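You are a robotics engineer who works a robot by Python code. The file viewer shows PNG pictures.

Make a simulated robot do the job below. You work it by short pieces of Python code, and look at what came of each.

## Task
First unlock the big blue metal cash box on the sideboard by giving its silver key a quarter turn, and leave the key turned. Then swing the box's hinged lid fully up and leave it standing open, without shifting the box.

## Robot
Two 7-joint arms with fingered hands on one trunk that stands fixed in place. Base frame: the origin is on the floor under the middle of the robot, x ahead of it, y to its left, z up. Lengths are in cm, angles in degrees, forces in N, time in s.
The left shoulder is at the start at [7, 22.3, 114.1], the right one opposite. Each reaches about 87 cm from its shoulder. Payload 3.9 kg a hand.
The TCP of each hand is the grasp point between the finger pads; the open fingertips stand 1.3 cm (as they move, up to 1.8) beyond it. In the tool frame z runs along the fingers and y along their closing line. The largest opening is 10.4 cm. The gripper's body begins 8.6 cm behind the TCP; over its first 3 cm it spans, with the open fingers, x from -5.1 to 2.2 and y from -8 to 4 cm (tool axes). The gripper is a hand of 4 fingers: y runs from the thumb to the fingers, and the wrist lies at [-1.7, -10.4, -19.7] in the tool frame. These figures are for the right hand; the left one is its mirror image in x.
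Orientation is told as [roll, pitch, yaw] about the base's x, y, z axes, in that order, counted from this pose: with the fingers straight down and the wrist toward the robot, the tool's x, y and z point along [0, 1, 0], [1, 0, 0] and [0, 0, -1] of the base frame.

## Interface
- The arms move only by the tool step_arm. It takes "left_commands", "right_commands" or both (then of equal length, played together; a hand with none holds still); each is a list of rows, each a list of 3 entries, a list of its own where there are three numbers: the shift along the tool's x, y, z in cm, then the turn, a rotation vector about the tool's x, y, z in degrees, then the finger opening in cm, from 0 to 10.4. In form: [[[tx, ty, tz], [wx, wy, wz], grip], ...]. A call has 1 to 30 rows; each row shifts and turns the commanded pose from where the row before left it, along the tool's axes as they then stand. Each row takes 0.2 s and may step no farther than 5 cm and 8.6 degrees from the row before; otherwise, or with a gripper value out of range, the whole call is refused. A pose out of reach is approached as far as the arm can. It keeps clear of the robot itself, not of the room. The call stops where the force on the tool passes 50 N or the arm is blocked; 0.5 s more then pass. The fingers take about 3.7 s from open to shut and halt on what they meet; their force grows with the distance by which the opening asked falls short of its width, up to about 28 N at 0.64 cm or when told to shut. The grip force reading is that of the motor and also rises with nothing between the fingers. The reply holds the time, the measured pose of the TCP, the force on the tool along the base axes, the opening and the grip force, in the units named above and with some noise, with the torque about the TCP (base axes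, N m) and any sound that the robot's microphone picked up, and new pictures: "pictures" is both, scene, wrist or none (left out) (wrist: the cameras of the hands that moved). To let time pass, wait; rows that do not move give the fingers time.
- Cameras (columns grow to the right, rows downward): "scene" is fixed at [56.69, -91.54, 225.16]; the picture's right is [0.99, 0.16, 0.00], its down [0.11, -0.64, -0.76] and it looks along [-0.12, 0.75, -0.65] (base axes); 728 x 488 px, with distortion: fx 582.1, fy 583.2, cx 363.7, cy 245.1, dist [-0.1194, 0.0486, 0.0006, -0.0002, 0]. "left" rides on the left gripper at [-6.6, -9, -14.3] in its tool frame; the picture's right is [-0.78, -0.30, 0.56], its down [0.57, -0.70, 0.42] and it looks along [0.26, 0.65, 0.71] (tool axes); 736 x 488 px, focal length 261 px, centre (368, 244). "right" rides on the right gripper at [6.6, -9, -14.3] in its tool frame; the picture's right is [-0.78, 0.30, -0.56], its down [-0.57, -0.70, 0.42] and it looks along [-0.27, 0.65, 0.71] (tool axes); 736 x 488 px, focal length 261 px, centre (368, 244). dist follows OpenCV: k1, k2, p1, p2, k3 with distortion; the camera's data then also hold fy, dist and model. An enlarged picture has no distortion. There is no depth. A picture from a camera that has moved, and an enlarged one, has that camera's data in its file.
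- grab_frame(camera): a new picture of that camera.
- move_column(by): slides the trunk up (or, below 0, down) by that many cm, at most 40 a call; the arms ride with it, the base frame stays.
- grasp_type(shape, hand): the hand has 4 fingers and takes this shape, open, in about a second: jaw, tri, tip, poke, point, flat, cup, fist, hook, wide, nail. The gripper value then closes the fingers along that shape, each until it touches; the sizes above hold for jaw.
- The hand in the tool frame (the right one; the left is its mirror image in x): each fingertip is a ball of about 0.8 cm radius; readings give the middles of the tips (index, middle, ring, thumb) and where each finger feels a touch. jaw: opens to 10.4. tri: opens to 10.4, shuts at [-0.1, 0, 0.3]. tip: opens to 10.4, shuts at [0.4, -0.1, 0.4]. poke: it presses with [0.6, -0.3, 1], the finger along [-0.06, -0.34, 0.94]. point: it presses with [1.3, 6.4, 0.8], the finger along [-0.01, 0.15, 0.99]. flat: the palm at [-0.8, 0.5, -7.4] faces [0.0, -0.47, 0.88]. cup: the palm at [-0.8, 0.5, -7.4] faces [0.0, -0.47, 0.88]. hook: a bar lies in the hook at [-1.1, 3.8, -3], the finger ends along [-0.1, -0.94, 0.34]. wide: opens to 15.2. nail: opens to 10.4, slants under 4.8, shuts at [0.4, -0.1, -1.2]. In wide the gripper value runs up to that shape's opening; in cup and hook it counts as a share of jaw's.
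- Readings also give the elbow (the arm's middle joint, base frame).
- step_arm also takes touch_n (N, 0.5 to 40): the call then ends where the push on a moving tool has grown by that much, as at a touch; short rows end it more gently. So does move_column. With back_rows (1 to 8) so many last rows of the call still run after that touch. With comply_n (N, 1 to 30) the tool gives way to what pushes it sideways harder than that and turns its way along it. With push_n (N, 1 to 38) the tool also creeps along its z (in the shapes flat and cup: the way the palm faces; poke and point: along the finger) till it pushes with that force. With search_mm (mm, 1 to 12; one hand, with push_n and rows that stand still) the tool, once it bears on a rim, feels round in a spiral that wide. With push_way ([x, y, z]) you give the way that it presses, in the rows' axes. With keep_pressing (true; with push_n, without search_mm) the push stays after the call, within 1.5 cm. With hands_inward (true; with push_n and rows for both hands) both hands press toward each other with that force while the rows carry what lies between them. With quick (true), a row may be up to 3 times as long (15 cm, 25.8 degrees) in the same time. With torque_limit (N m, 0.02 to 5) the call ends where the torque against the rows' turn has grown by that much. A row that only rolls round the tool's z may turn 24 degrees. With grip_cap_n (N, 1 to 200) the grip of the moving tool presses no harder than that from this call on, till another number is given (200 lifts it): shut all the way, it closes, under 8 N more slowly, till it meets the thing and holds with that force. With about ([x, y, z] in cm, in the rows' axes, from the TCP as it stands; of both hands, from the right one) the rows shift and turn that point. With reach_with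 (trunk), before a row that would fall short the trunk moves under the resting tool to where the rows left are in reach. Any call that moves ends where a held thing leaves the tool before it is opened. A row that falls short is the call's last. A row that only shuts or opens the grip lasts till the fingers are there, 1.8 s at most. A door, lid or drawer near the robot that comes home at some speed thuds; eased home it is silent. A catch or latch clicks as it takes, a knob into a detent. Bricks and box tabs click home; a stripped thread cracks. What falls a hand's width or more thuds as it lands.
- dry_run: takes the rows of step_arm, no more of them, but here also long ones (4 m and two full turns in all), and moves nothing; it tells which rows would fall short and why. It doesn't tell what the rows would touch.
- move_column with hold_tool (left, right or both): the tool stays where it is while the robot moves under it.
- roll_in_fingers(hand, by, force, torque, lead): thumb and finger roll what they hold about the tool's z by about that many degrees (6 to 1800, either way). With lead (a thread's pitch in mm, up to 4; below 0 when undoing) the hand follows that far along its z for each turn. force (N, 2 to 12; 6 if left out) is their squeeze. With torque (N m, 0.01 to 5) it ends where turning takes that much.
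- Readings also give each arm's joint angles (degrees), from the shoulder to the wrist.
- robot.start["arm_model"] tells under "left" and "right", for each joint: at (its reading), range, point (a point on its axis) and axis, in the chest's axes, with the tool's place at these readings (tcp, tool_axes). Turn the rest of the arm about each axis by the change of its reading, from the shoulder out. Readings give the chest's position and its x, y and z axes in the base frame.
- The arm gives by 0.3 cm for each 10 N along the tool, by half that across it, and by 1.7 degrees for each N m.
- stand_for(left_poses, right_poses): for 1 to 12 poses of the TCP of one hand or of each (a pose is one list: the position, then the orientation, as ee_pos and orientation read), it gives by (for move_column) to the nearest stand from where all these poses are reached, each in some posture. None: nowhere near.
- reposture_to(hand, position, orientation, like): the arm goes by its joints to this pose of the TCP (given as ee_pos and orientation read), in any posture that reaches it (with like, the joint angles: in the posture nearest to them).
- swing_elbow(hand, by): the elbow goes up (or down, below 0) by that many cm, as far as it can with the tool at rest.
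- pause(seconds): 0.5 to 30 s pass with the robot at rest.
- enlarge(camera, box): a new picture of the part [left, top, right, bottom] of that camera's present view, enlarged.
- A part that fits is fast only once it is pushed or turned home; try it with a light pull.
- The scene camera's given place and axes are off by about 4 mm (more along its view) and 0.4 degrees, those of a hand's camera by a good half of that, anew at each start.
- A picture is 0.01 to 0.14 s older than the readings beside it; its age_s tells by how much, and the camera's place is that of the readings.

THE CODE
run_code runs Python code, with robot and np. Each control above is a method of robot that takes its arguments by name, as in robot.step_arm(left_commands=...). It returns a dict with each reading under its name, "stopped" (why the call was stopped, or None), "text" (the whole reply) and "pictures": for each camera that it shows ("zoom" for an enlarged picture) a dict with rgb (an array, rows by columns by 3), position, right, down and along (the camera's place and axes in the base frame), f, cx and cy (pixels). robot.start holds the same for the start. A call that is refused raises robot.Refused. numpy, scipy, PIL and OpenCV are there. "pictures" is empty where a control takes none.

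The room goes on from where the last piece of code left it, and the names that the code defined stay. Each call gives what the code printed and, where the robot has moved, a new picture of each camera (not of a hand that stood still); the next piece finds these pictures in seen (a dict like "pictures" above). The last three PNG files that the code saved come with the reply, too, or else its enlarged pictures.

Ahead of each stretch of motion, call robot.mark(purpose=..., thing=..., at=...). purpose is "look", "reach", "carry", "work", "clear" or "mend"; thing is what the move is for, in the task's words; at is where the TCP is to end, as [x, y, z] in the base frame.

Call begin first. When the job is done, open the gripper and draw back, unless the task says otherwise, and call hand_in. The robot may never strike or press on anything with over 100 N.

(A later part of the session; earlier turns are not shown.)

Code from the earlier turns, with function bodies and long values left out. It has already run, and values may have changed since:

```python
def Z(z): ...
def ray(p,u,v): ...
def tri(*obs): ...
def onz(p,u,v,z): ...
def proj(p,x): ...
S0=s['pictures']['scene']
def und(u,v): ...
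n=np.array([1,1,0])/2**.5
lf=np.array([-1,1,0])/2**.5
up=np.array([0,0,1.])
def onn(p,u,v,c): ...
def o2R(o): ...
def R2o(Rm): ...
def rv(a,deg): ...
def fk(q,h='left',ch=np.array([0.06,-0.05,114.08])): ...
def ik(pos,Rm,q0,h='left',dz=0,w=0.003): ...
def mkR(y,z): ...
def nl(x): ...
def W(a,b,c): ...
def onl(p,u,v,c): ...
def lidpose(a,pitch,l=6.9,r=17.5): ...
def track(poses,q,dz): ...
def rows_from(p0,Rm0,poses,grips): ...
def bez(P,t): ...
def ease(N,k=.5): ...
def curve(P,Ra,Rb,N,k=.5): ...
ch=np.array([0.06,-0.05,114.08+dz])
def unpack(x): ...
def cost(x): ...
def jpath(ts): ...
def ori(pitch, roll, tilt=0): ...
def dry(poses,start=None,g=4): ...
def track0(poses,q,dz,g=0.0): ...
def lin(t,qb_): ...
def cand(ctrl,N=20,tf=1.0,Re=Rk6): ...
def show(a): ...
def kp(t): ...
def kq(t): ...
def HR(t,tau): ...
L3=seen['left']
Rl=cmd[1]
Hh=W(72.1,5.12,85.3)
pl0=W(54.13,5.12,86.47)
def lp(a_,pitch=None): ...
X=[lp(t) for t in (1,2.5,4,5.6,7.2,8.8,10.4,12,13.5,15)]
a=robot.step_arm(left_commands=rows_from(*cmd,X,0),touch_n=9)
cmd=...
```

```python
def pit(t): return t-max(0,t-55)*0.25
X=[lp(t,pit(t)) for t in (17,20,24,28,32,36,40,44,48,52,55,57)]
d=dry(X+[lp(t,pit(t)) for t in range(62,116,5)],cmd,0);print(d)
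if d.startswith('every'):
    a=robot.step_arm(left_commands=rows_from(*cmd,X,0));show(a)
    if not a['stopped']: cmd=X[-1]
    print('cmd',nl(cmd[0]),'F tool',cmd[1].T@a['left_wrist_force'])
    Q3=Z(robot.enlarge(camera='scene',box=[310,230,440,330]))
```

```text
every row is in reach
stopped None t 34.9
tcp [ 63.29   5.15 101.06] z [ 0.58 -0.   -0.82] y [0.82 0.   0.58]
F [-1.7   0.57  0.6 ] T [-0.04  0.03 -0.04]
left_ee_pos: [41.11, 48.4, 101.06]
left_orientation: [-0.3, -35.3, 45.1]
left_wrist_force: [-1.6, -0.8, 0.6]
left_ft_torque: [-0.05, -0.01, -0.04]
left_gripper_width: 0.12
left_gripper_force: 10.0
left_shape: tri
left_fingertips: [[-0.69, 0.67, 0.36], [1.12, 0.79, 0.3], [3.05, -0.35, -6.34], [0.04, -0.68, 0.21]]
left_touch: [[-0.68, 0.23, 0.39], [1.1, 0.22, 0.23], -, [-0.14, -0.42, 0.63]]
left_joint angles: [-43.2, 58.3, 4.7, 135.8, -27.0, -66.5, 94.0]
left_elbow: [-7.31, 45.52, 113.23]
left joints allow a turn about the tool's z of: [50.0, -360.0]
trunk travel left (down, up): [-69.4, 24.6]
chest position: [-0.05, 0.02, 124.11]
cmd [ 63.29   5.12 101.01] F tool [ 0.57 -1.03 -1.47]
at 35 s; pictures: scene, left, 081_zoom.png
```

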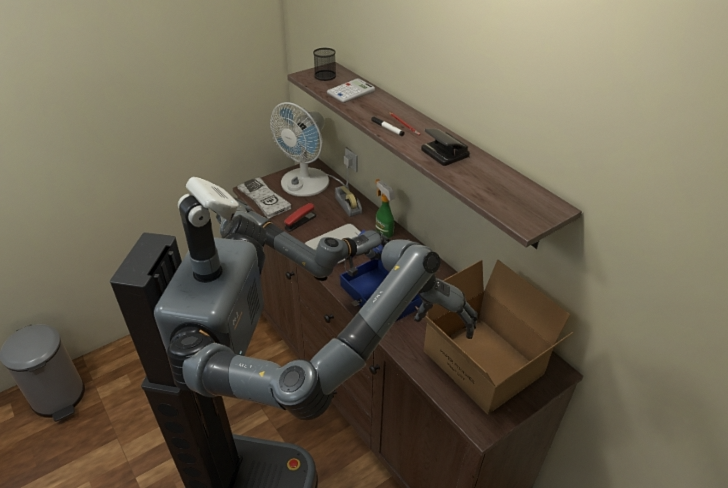

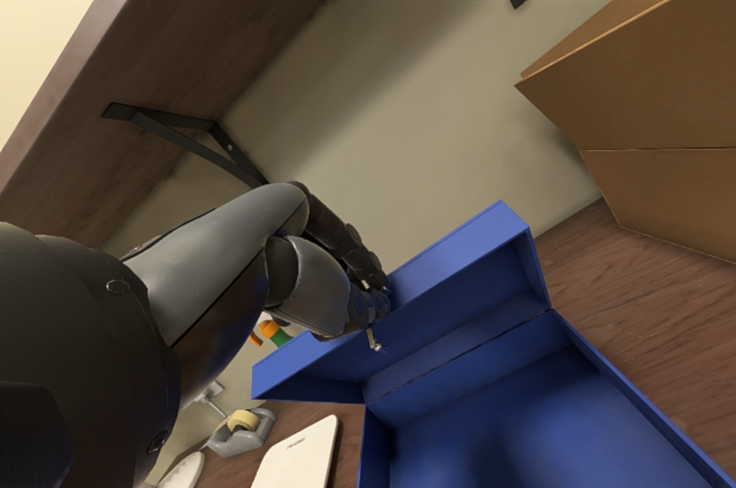

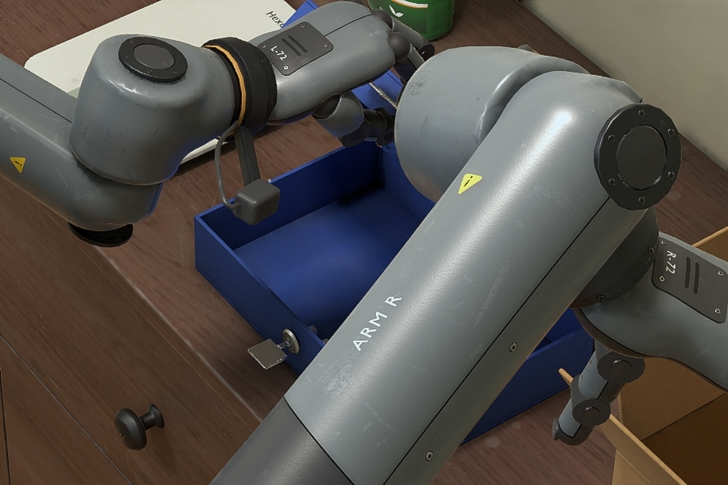

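```python
L5=seen['left']
x,e=tri((L3,346,215),(L5,106,103));print('bracket tip',nl(x),e)
for zz in (129,130,131): print(zz,nl(onz(L5,0,193,zz)),nl(onz(L5,112,0,zz)),nl(onz(L3,332,200,zz)),nl(onz(L3,548,24,zz)))
w=np.array([27.68,48.77,139.86]);uv=proj(S0,w);print(uv,und(343,130),und(357,143),S0['f']/((w-S0['position'])@S0['along']))
def pit(t): return t-0.5-max(0,t-57)*0.2
o=track0([lp(t,pit(t)) for t in range(60,121,5)],np.array(a['left_joint angles']),10)
for t,(q,e,el) in zip(range(60,121,5),o):
    p,Rm,P=fk(q,'left',ch);ax=np.cross(P[5]-P[4],P[6]-P[5]);print(t,q.round(0),nl(P[5]),nl(ax/np.linalg.norm(ax)))
```

```text
bracket tip [ 76.47  17.46 129.31] [1.5, 1.5]
129 [ 70.86  31.27 129.  ] [ 70.04   8.12 129.  ] [ 71.51  15.98 129.  ] [ 71.74 -37.93 129.  ]
130 [ 71.95  32.8  130.  ] [ 71.1    8.56 130.  ] [ 72.17  16.31 130.  ] [ 72.4  -38.63 130.  ]
131 [ 73.04  34.33 131.  ] [ 72.15   9.01 131.  ] [ 72.82  16.65 131.  ] [ 73.06 -39.34 131.  ]
[343.47 144.57] [342.9  129.41] [356.98 142.59] 3.5445343615052636
60 [-42.  60.   7. 136. -21. -67.  92.] [ 44.64   6.79 112.2 ] [0.33 0.25 0.91]
65 [-41.  62.  10. 135. -11. -67.  88.] [ 46.87   6.79 114.16] [0.38 0.31 0.87]
70 [-38.  65.  14. 134.  -1. -68.  84.] [ 49.25   6.79 115.94] [0.43 0.37 0.82]
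75 [-36.  68.  16. 131.   9. -69.  81.] [ 51.74   6.79 117.52] [0.48 0.43 0.77]
80 [-33.  70.  17. 128.  17. -69.  77.] [ 54.35   6.79 118.89] [0.52 0.48 0.71]
85 [-29.  73.  18. 124.  26. -69.  74.] [ 57.04   6.79 120.06] [0.55 0.52 0.65]
90 [-25.  76.  17. 120.  33. -70.  71.] [ 59.81   6.79 121.  ] [0.57 0.57 0.59]
95 [-20.  79.  14. 114.  41. -70.  68.] [ 62.64   6.79 121.72] [0.59 0.61 0.53]
100 [-14.  81.  10. 109.  47. -70.  64.] [ 65.51   6.8  122.22] [0.59 0.66 0.46]
105 [ -6.  82.   4. 103.  53. -71.  60.] [ 68.39   6.8  122.49] [0.58 0.72 0.39]
110 [  3.  81.  -2.  96.  57. -74.  55.] [ 71.28   6.8  122.53] [0.55 0.77 0.32]
115 [ 12.  78.  -7.  88.  59. -76.  50.] [ 74.15   6.8  122.35] [0.51 0.83 0.25]
120 [ 20.  75. -12.  79.  60. -79.  44.] [ 76.98   6.8  121.95] [0.45 0.88 0.18]
at 35 s; pictures: none, as the robot has not moved
```

```python
def lq(t):
    p,Rr=lp(t,pit(t));u=(p-Hh)/np.linalg.norm(p-Hh)
    return p+u*(0.06*(1-np.cos(np.radians(t)))+1.0*np.sin(np.radians(t-pit(t)-.5))),Rr
X=[lq(t) for t in (59,62,66,70,74,78,82,85,88,90)]
a=robot.step_arm(left_commands=rows_from(*cmd,X,0));show(a);cmd=X[-1]
Ft=cmd[1].T@a['left_wrist_force'];print('F tool',Ft)
if not a['stopped'] and abs(Ft[1])<2.5 and abs(Ft[2])<5:
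    X=[lq(90+.8*i) for i in range(1,31)]
    a=robot.step_arm(left_commands=rows_from(*cmd,X,0),touch_n=2);show(a)
    if not a['stopped']: cmd=X[-1]
    v=nl(a['left_ee_pos'])-nl(Hh);print('angle',np.degrees(np.arctan2(v[2],-v[0]))-np.degrees(np.arctan2(1.17,17.97)))
Q3=Z(robot.enlarge(camera='scene',box=[310,190,470,330]))
```

```text
stopped None t 37.3
tcp [ 73.07   5.08 103.47] z [ 0.15 -0.01 -0.99] y [0.99 0.   0.15]
F [ 0.49 -1.2   3.6 ] T [-0.03  0.11 -0.02]
left_ee_pos: [48.08, 55.26, 103.47]
left_orientation: [-0.3, -8.5, 45.0]
left_wrist_force: [1.2, -0.5, 3.6]
left_ft_torque: [-0.1, 0.06, -0.02]
left_gripper_width: 0.04
left_gripper_force: 10.3
left_shape: tri
left_fingertips: [[-0.7, 0.78, 0.41], [1.15, 0.82, 0.41], [3.05, -0.35, -6.34], [0.04, -0.68, 0.21]]
left_touch: [[-0.68, 0.31, 0.25], [1.07, 0.32, 0.35], -, [-0.3, -0.62, 0.89]]
left_joint angles: [-25.3, 76.4, 17.2, 119.7, 34.7, -70.0, 70.9]
left_elbow: [2.84, 50.33, 118.6]
left joints allow a turn about the tool's z of: [230.0, -100.0]
trunk travel left (down, up): [-69.4, 24.6]
chest position: [-0.13, 0.04, 124.09]
F tool [-1.2   1.06 -3.48]
stopped stopped in row 6 (left hand): the force on the tool changed by as much as was asked; the commanded pose now lies on the row's line, as far along as the tool got t 39.0
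tcp [ 74.3    5.18 103.28] z [ 0.1  -0.01 -0.99] y [ 0.99 -0.    0.1 ]
F [ 1.7  -1.56  0.8 ] T [-0.02  0.15  0.  ]
left_ee_pos: [48.87, 56.2, 103.28]
left_orientation: [-0.3, -5.8, 44.9]
left_wrist_force: [2.3, 0.1, 0.8]
left_ft_torque: [-0.12, 0.09, 0.0]
left_gripper_width: 0.08
left_gripper_force: 10.0
left_shape: tri
left_fingertips: [[-0.7, 0.78, 0.41], [1.04, 0.78, 0.34], [3.05, -0.35, -6.34], [-0.07, -0.68, 0.22]]
left_touch: [[-0.68, 0.19, 0.25], [1.04, 0.13, 0.34], -, [-0.26, -0.55, 0.8]]
left_joint angles: [-22.3, 78.3, 15.9, 116.3, 39.7, -70.0, 68.4]
left_elbow: [3.88, 50.96, 119.38]
left joints allow a turn about the tool's z of: [220.0, -110.0]
trunk travel left (down, up): [-69.3, 24.7]
chest position: [-0.03, 0.01, 123.94]
stopped in row 6 (left hand): the force on the tool changed by as much as was asked; the commanded pose now lies on the row's line, as far along as the tool got
angle 93.23727536116161
at 39 s; pictures: scene, left, 085_zoom.png
```

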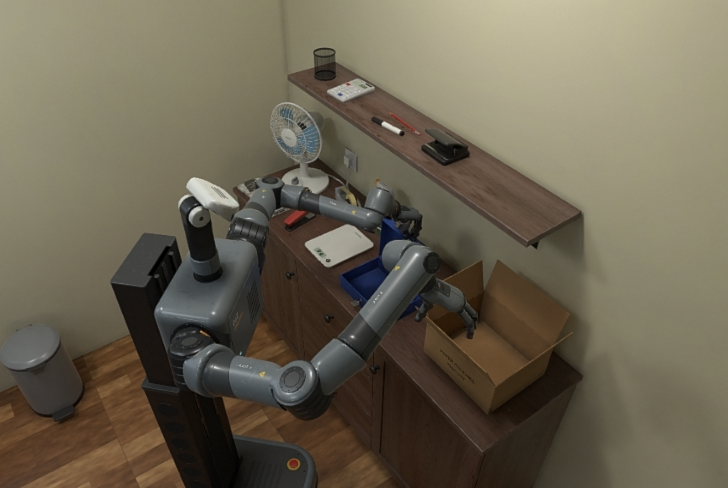

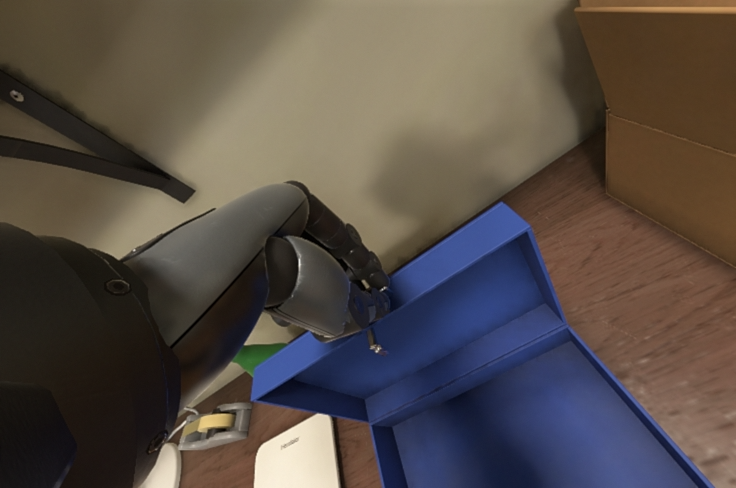

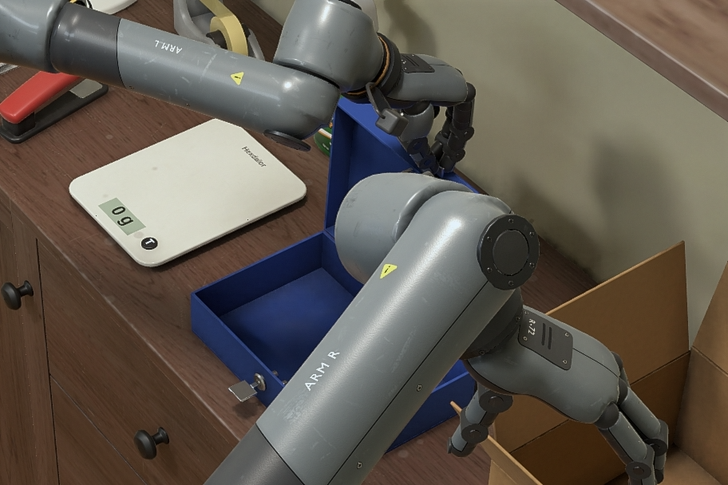

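```python
cmd=lq(93.4);lag0=93.4-pit(93.4)
def pit(t): return t-lag0-max(0,t-93.4)*0.08
def ang(a):
    v=nl(a['left_ee_pos'])-nl(Hh);return np.degrees(np.arctan2(v[2],-v[0]))-np.degrees(np.arctan2(1.17,17.97))
X=[lq(93.4+.8*i) for i in range(1,25)]
a=robot.step_arm(left_commands=rows_from(*cmd,X,0),touch_n=3.5);show(a)
if not a['stopped']: cmd=X[-1]
print('angle',ang(a))
Q3=Z(robot.enlarge(camera='scene',box=[310,190,470,330]))
```

```text
stopped stopped in row 8 (left hand): the force on the tool changed by as much as was asked; the commanded pose now lies on the row's line, as far along as the tool got t 41.1
tcp [ 75.78   5.21 103.12] z [ 0.01 -0.01 -1.  ] y [1.   0.   0.01]
F [-1.98 -1.13  2.3 ] T [-0.07  0.08  0.04]
left_ee_pos: [49.9, 57.27, 103.12]
left_orientation: [-0.5, -0.8, 45.2]
left_wrist_force: [-0.6, -2.2, 2.3]
left_ft_torque: [-0.11, 0.01, 0.04]
left_gripper_width: 0.11
left_gripper_force: 10.1
left_shape: tri
left_fingertips: [[-0.67, 0.73, 0.37], [1.13, 0.71, 0.32], [3.05, -0.35, -6.34], [-0.04, -0.81, 0.21]]
left_touch: [[-0.76, 0.12, 0.28], [1.19, 0.09, 0.23], -, [-0.22, -0.47, 0.71]]
left_joint angles: [-15.6, 81.4, 11.6, 109.9, 48.2, -70.3, 64.8]
left_elbow: [6.1, 50.99, 120.04]
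left joints allow a turn about the tool's z of: [140.0, -130.0]
trunk travel left (down, up): [-69.3, 24.7]
chest position: [0.03, -0.21, 123.94]
stopped in row 8 (left hand): the force on the tool changed by as much as was asked; the commanded pose now lies on the row's line, as far along as the tool got
angle 97.94487272250862
at 41 s; pictures: scene, left, 088_zoom.png
```

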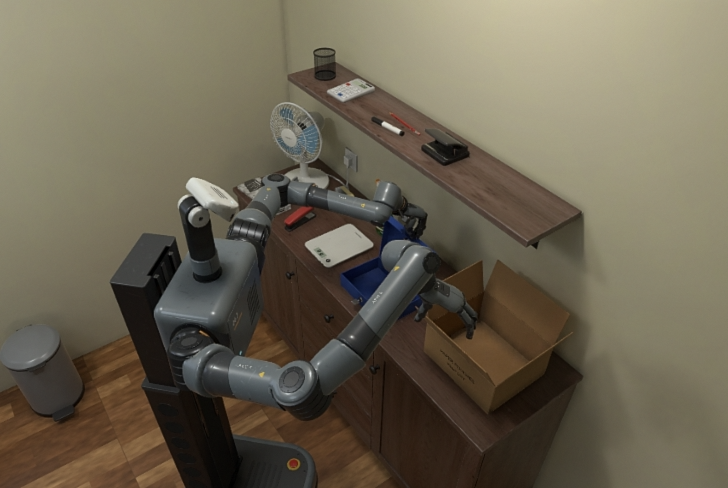

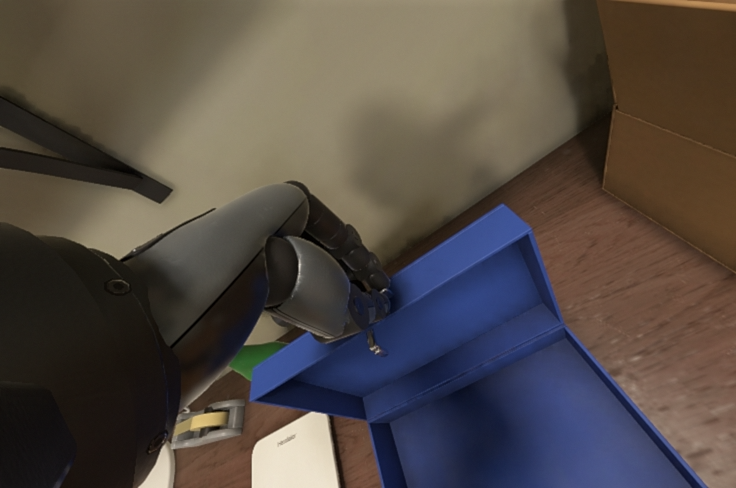

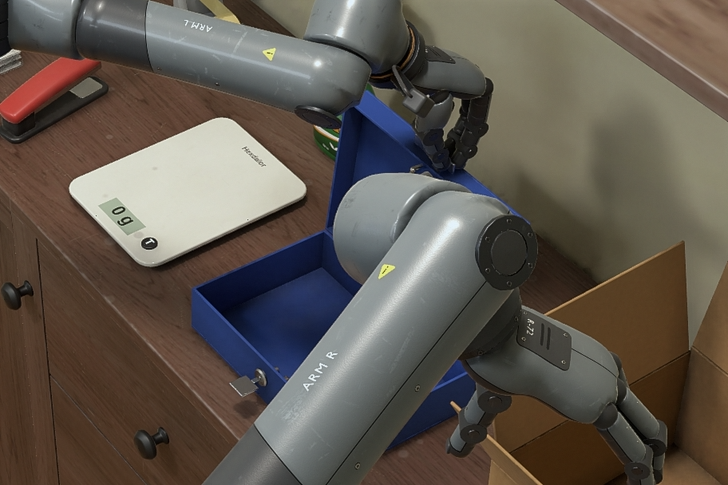

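```python
cmd=lq(98.4)
X=[lq(t) for t in (97.9,97.3,96.7,96.2,95.8,95.5)]
robot.mark(purpose='mend',thing="cash box's hinged lid",at=[float(v) for v in X[-1][0]])
a=robot.step_arm(left_commands=rows_from(*cmd,X,0));show(a);cmd=X[-1]
print('angle',ang(a))
Q3=Z(robot.enlarge(camera='scene',box=[310,190,470,330]))
Q4=Z(robot.enlarge(camera='scene',box=[335,275,385,320]))
```

```text
stopped None t 42.7
tcp [ 74.88   5.31 103.34] z [ 0.06 -0.01 -1.  ] y [1.   0.   0.06]
F [ 0.85 -0.28  2.  ] T [-0.04  0.08  0.02]
left_ee_pos: [49.19, 56.7, 103.34]
left_orientation: [-0.3, -3.3, 45.2]
left_wrist_force: [0.8, 0.4, 2.0]
left_ft_torque: [-0.08, 0.03, 0.02]
left_gripper_width: 0.11
left_gripper_force: 9.8
left_shape: tri
left_fingertips: [[-0.67, 0.73, 0.37], [1.11, 0.77, 0.3], [3.05, -0.35, -6.34], [-0.04, -0.81, 0.21]]
left_touch: [[-0.72, 0.21, 0.22], [1.1, 0.24, 0.29], -, [-0.24, -0.67, 0.72]]
left_joint angles: [-19.0, 79.8, 14.0, 113.3, 43.8, -70.6, 66.9]
left_elbow: [4.81, 50.84, 119.57]
left joints allow a turn about the tool's z of: [210.0, -120.0]
trunk travel left (down, up): [-69.3, 24.7]
chest position: [0.08, -0.16, 123.95]
angle 95.02145006037462
at 43 s; pictures: scene, left, 091_zoom.png, 092_zoom.png
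```

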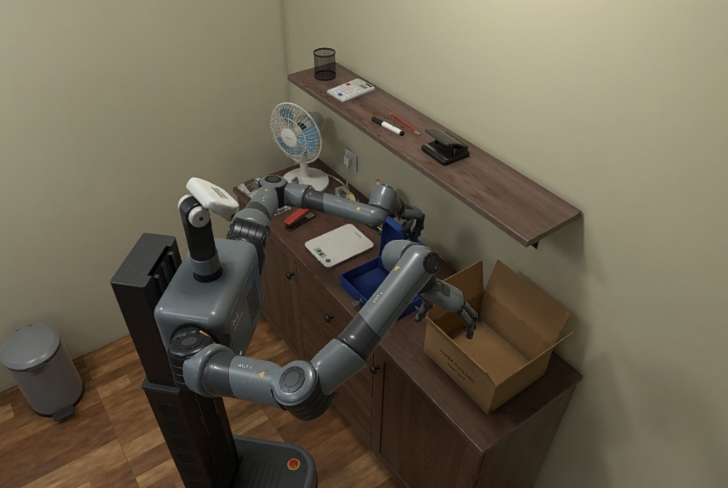

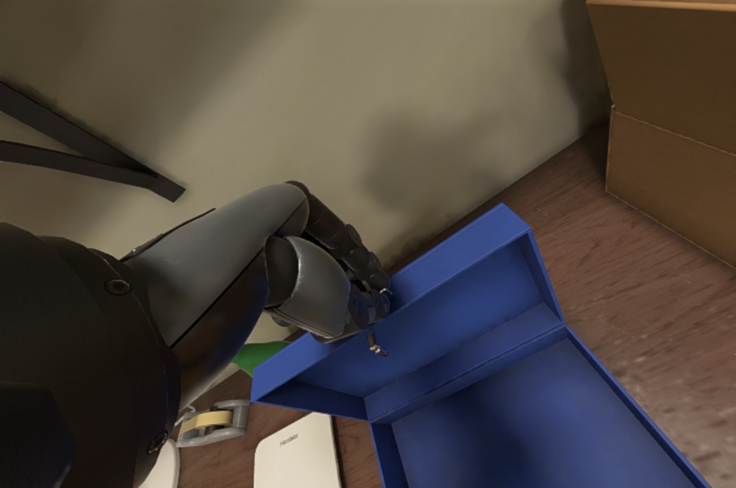

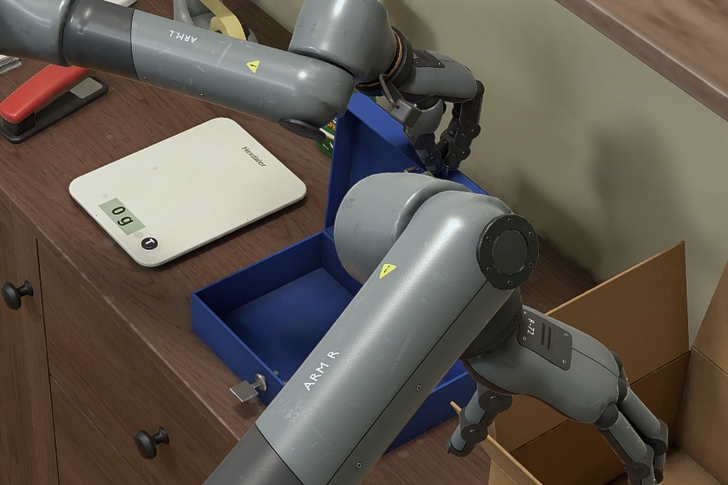

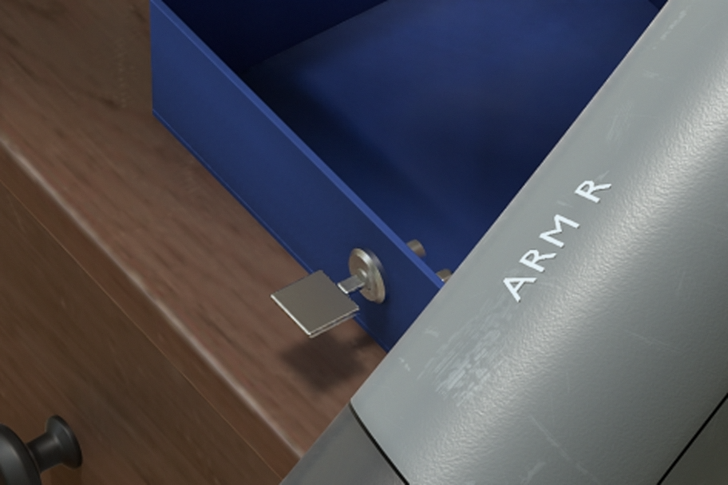

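```python
c=cmd[0];Rr=cmd[1]
X=[(c+up*.05,Rr),(c+up*.12,Rr),(c+up*.25,Rr),(c+up*.6,Rr)]
X+=curve([c+up*.6,c+up*5.5,c+up*7.5-n*4,c+up*10-n*13],Rr,Rr,12,.6)
G=[2.5]*4+[3,3.5,4,4.5,5,5.5,6,6.5,7,7,7,7]
for (p,_),g in zip(X,G): print(nl(p),g)
d=dry(X,cmd);print(d)
if d.startswith('every'):
    robot.mark(purpose='clear',thing="cash box's hinged lid",at=[float(v) for v in X[-1][0]])
    a=robot.step_arm(left_commands=rows_from(*cmd,X,G));show(a)
Q3=Z(robot.enlarge(camera='scene',box=[310,190,470,330]))
Q4=Z(robot.enlarge(camera='scene',box=[335,275,385,320]))
```

```text
[ 74.98   5.12 103.3 ] 2.5
[ 74.98   5.12 103.37] 2.5
[ 74.98   5.12 103.5 ] 2.5
[ 74.98   5.12 103.85] 2.5
[ 74.95   5.12 104.49] 3
[ 74.83   5.12 105.38] 3.5
[ 74.52   5.12 106.39] 4
[ 73.95   5.12 107.45] 4.5
[ 73.07   5.12 108.48] 5
[ 71.85   5.12 109.45] 5.5
[ 70.32   5.12 110.33] 6
[ 68.55   5.12 111.12] 6.5
[ 66.65   5.12 111.83] 7
[ 64.8    5.12 112.43] 7
[ 63.17   5.12 112.91] 7
[ 61.98   5.12 113.25] 7
every row is in reach
stopped None t 47.4
tcp [ 62.07   5.23 113.44] z [ 0.06 -0.   -1.  ] y [1.   0.   0.06]
F [ 0.07 -0.64  0.3 ] T [ 0.04 -0.   -0.02]
left_ee_pos: [40.19, 47.59, 113.44]
left_orientation: [-0.1, -3.6, 45.2]
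left_wrist_force: [0.5, -0.4, 0.3]
left_ft_torque: [0.03, 0.03, -0.02]
left_gripper_width: 7.06
left_gripper_force: 0.1
left_shape: tri
left_fingertips: [[-1.05, 4.16, 0.46], [1.16, 4.27, 0.36], [3.03, -0.72, -5.38], [0.0, -4.44, 0.29]]
left_joint angles: [-28.8, 70.5, 41.2, 140.2, 50.3, -96.2, 67.0]
left_elbow: [0.42, 49.64, 117.32]
left joints allow a turn about the tool's z of: [170.0, -110.0]
trunk travel left (down, up): [-69.3, 24.7]
chest position: [0.12, 0.04, 123.93]
at 47 s; pictures: scene, left, 096_zoom.png, 097_zoom.png
```

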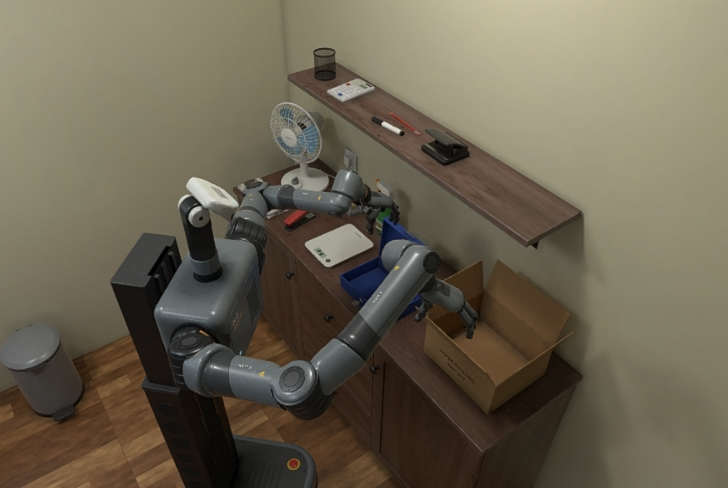

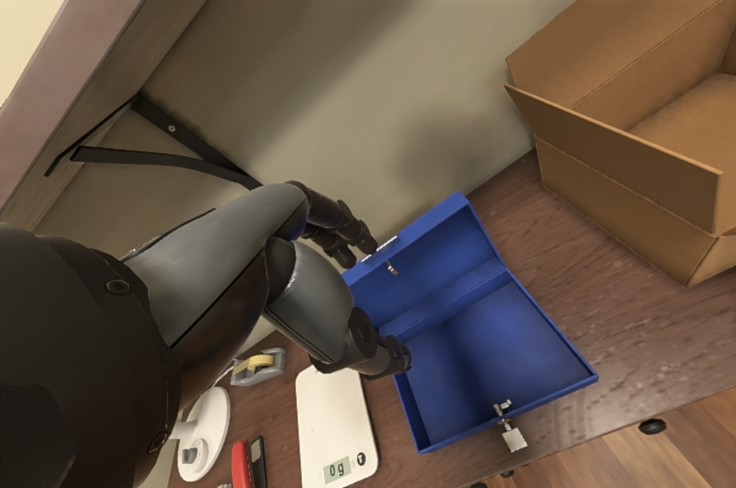

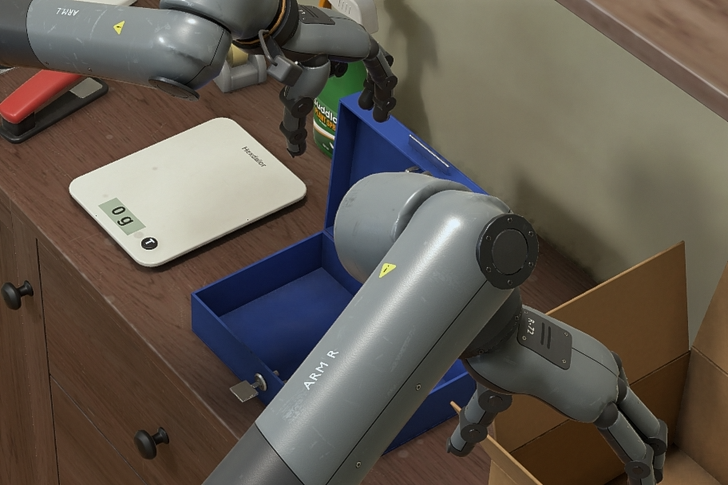

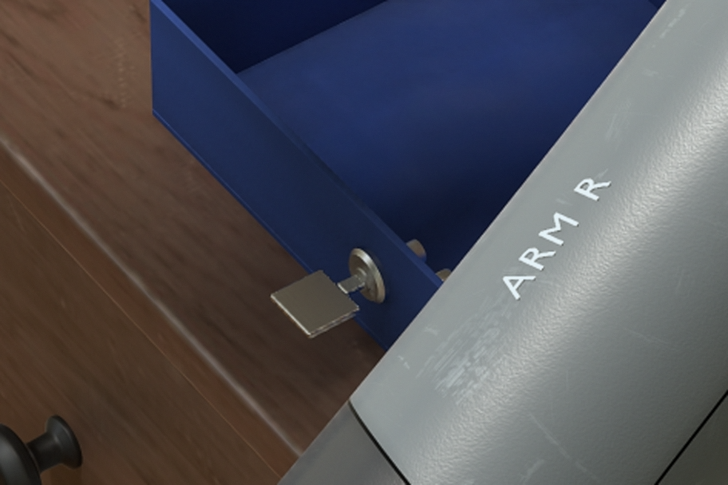

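Request:
hand_in()

```text
Handed in.
```

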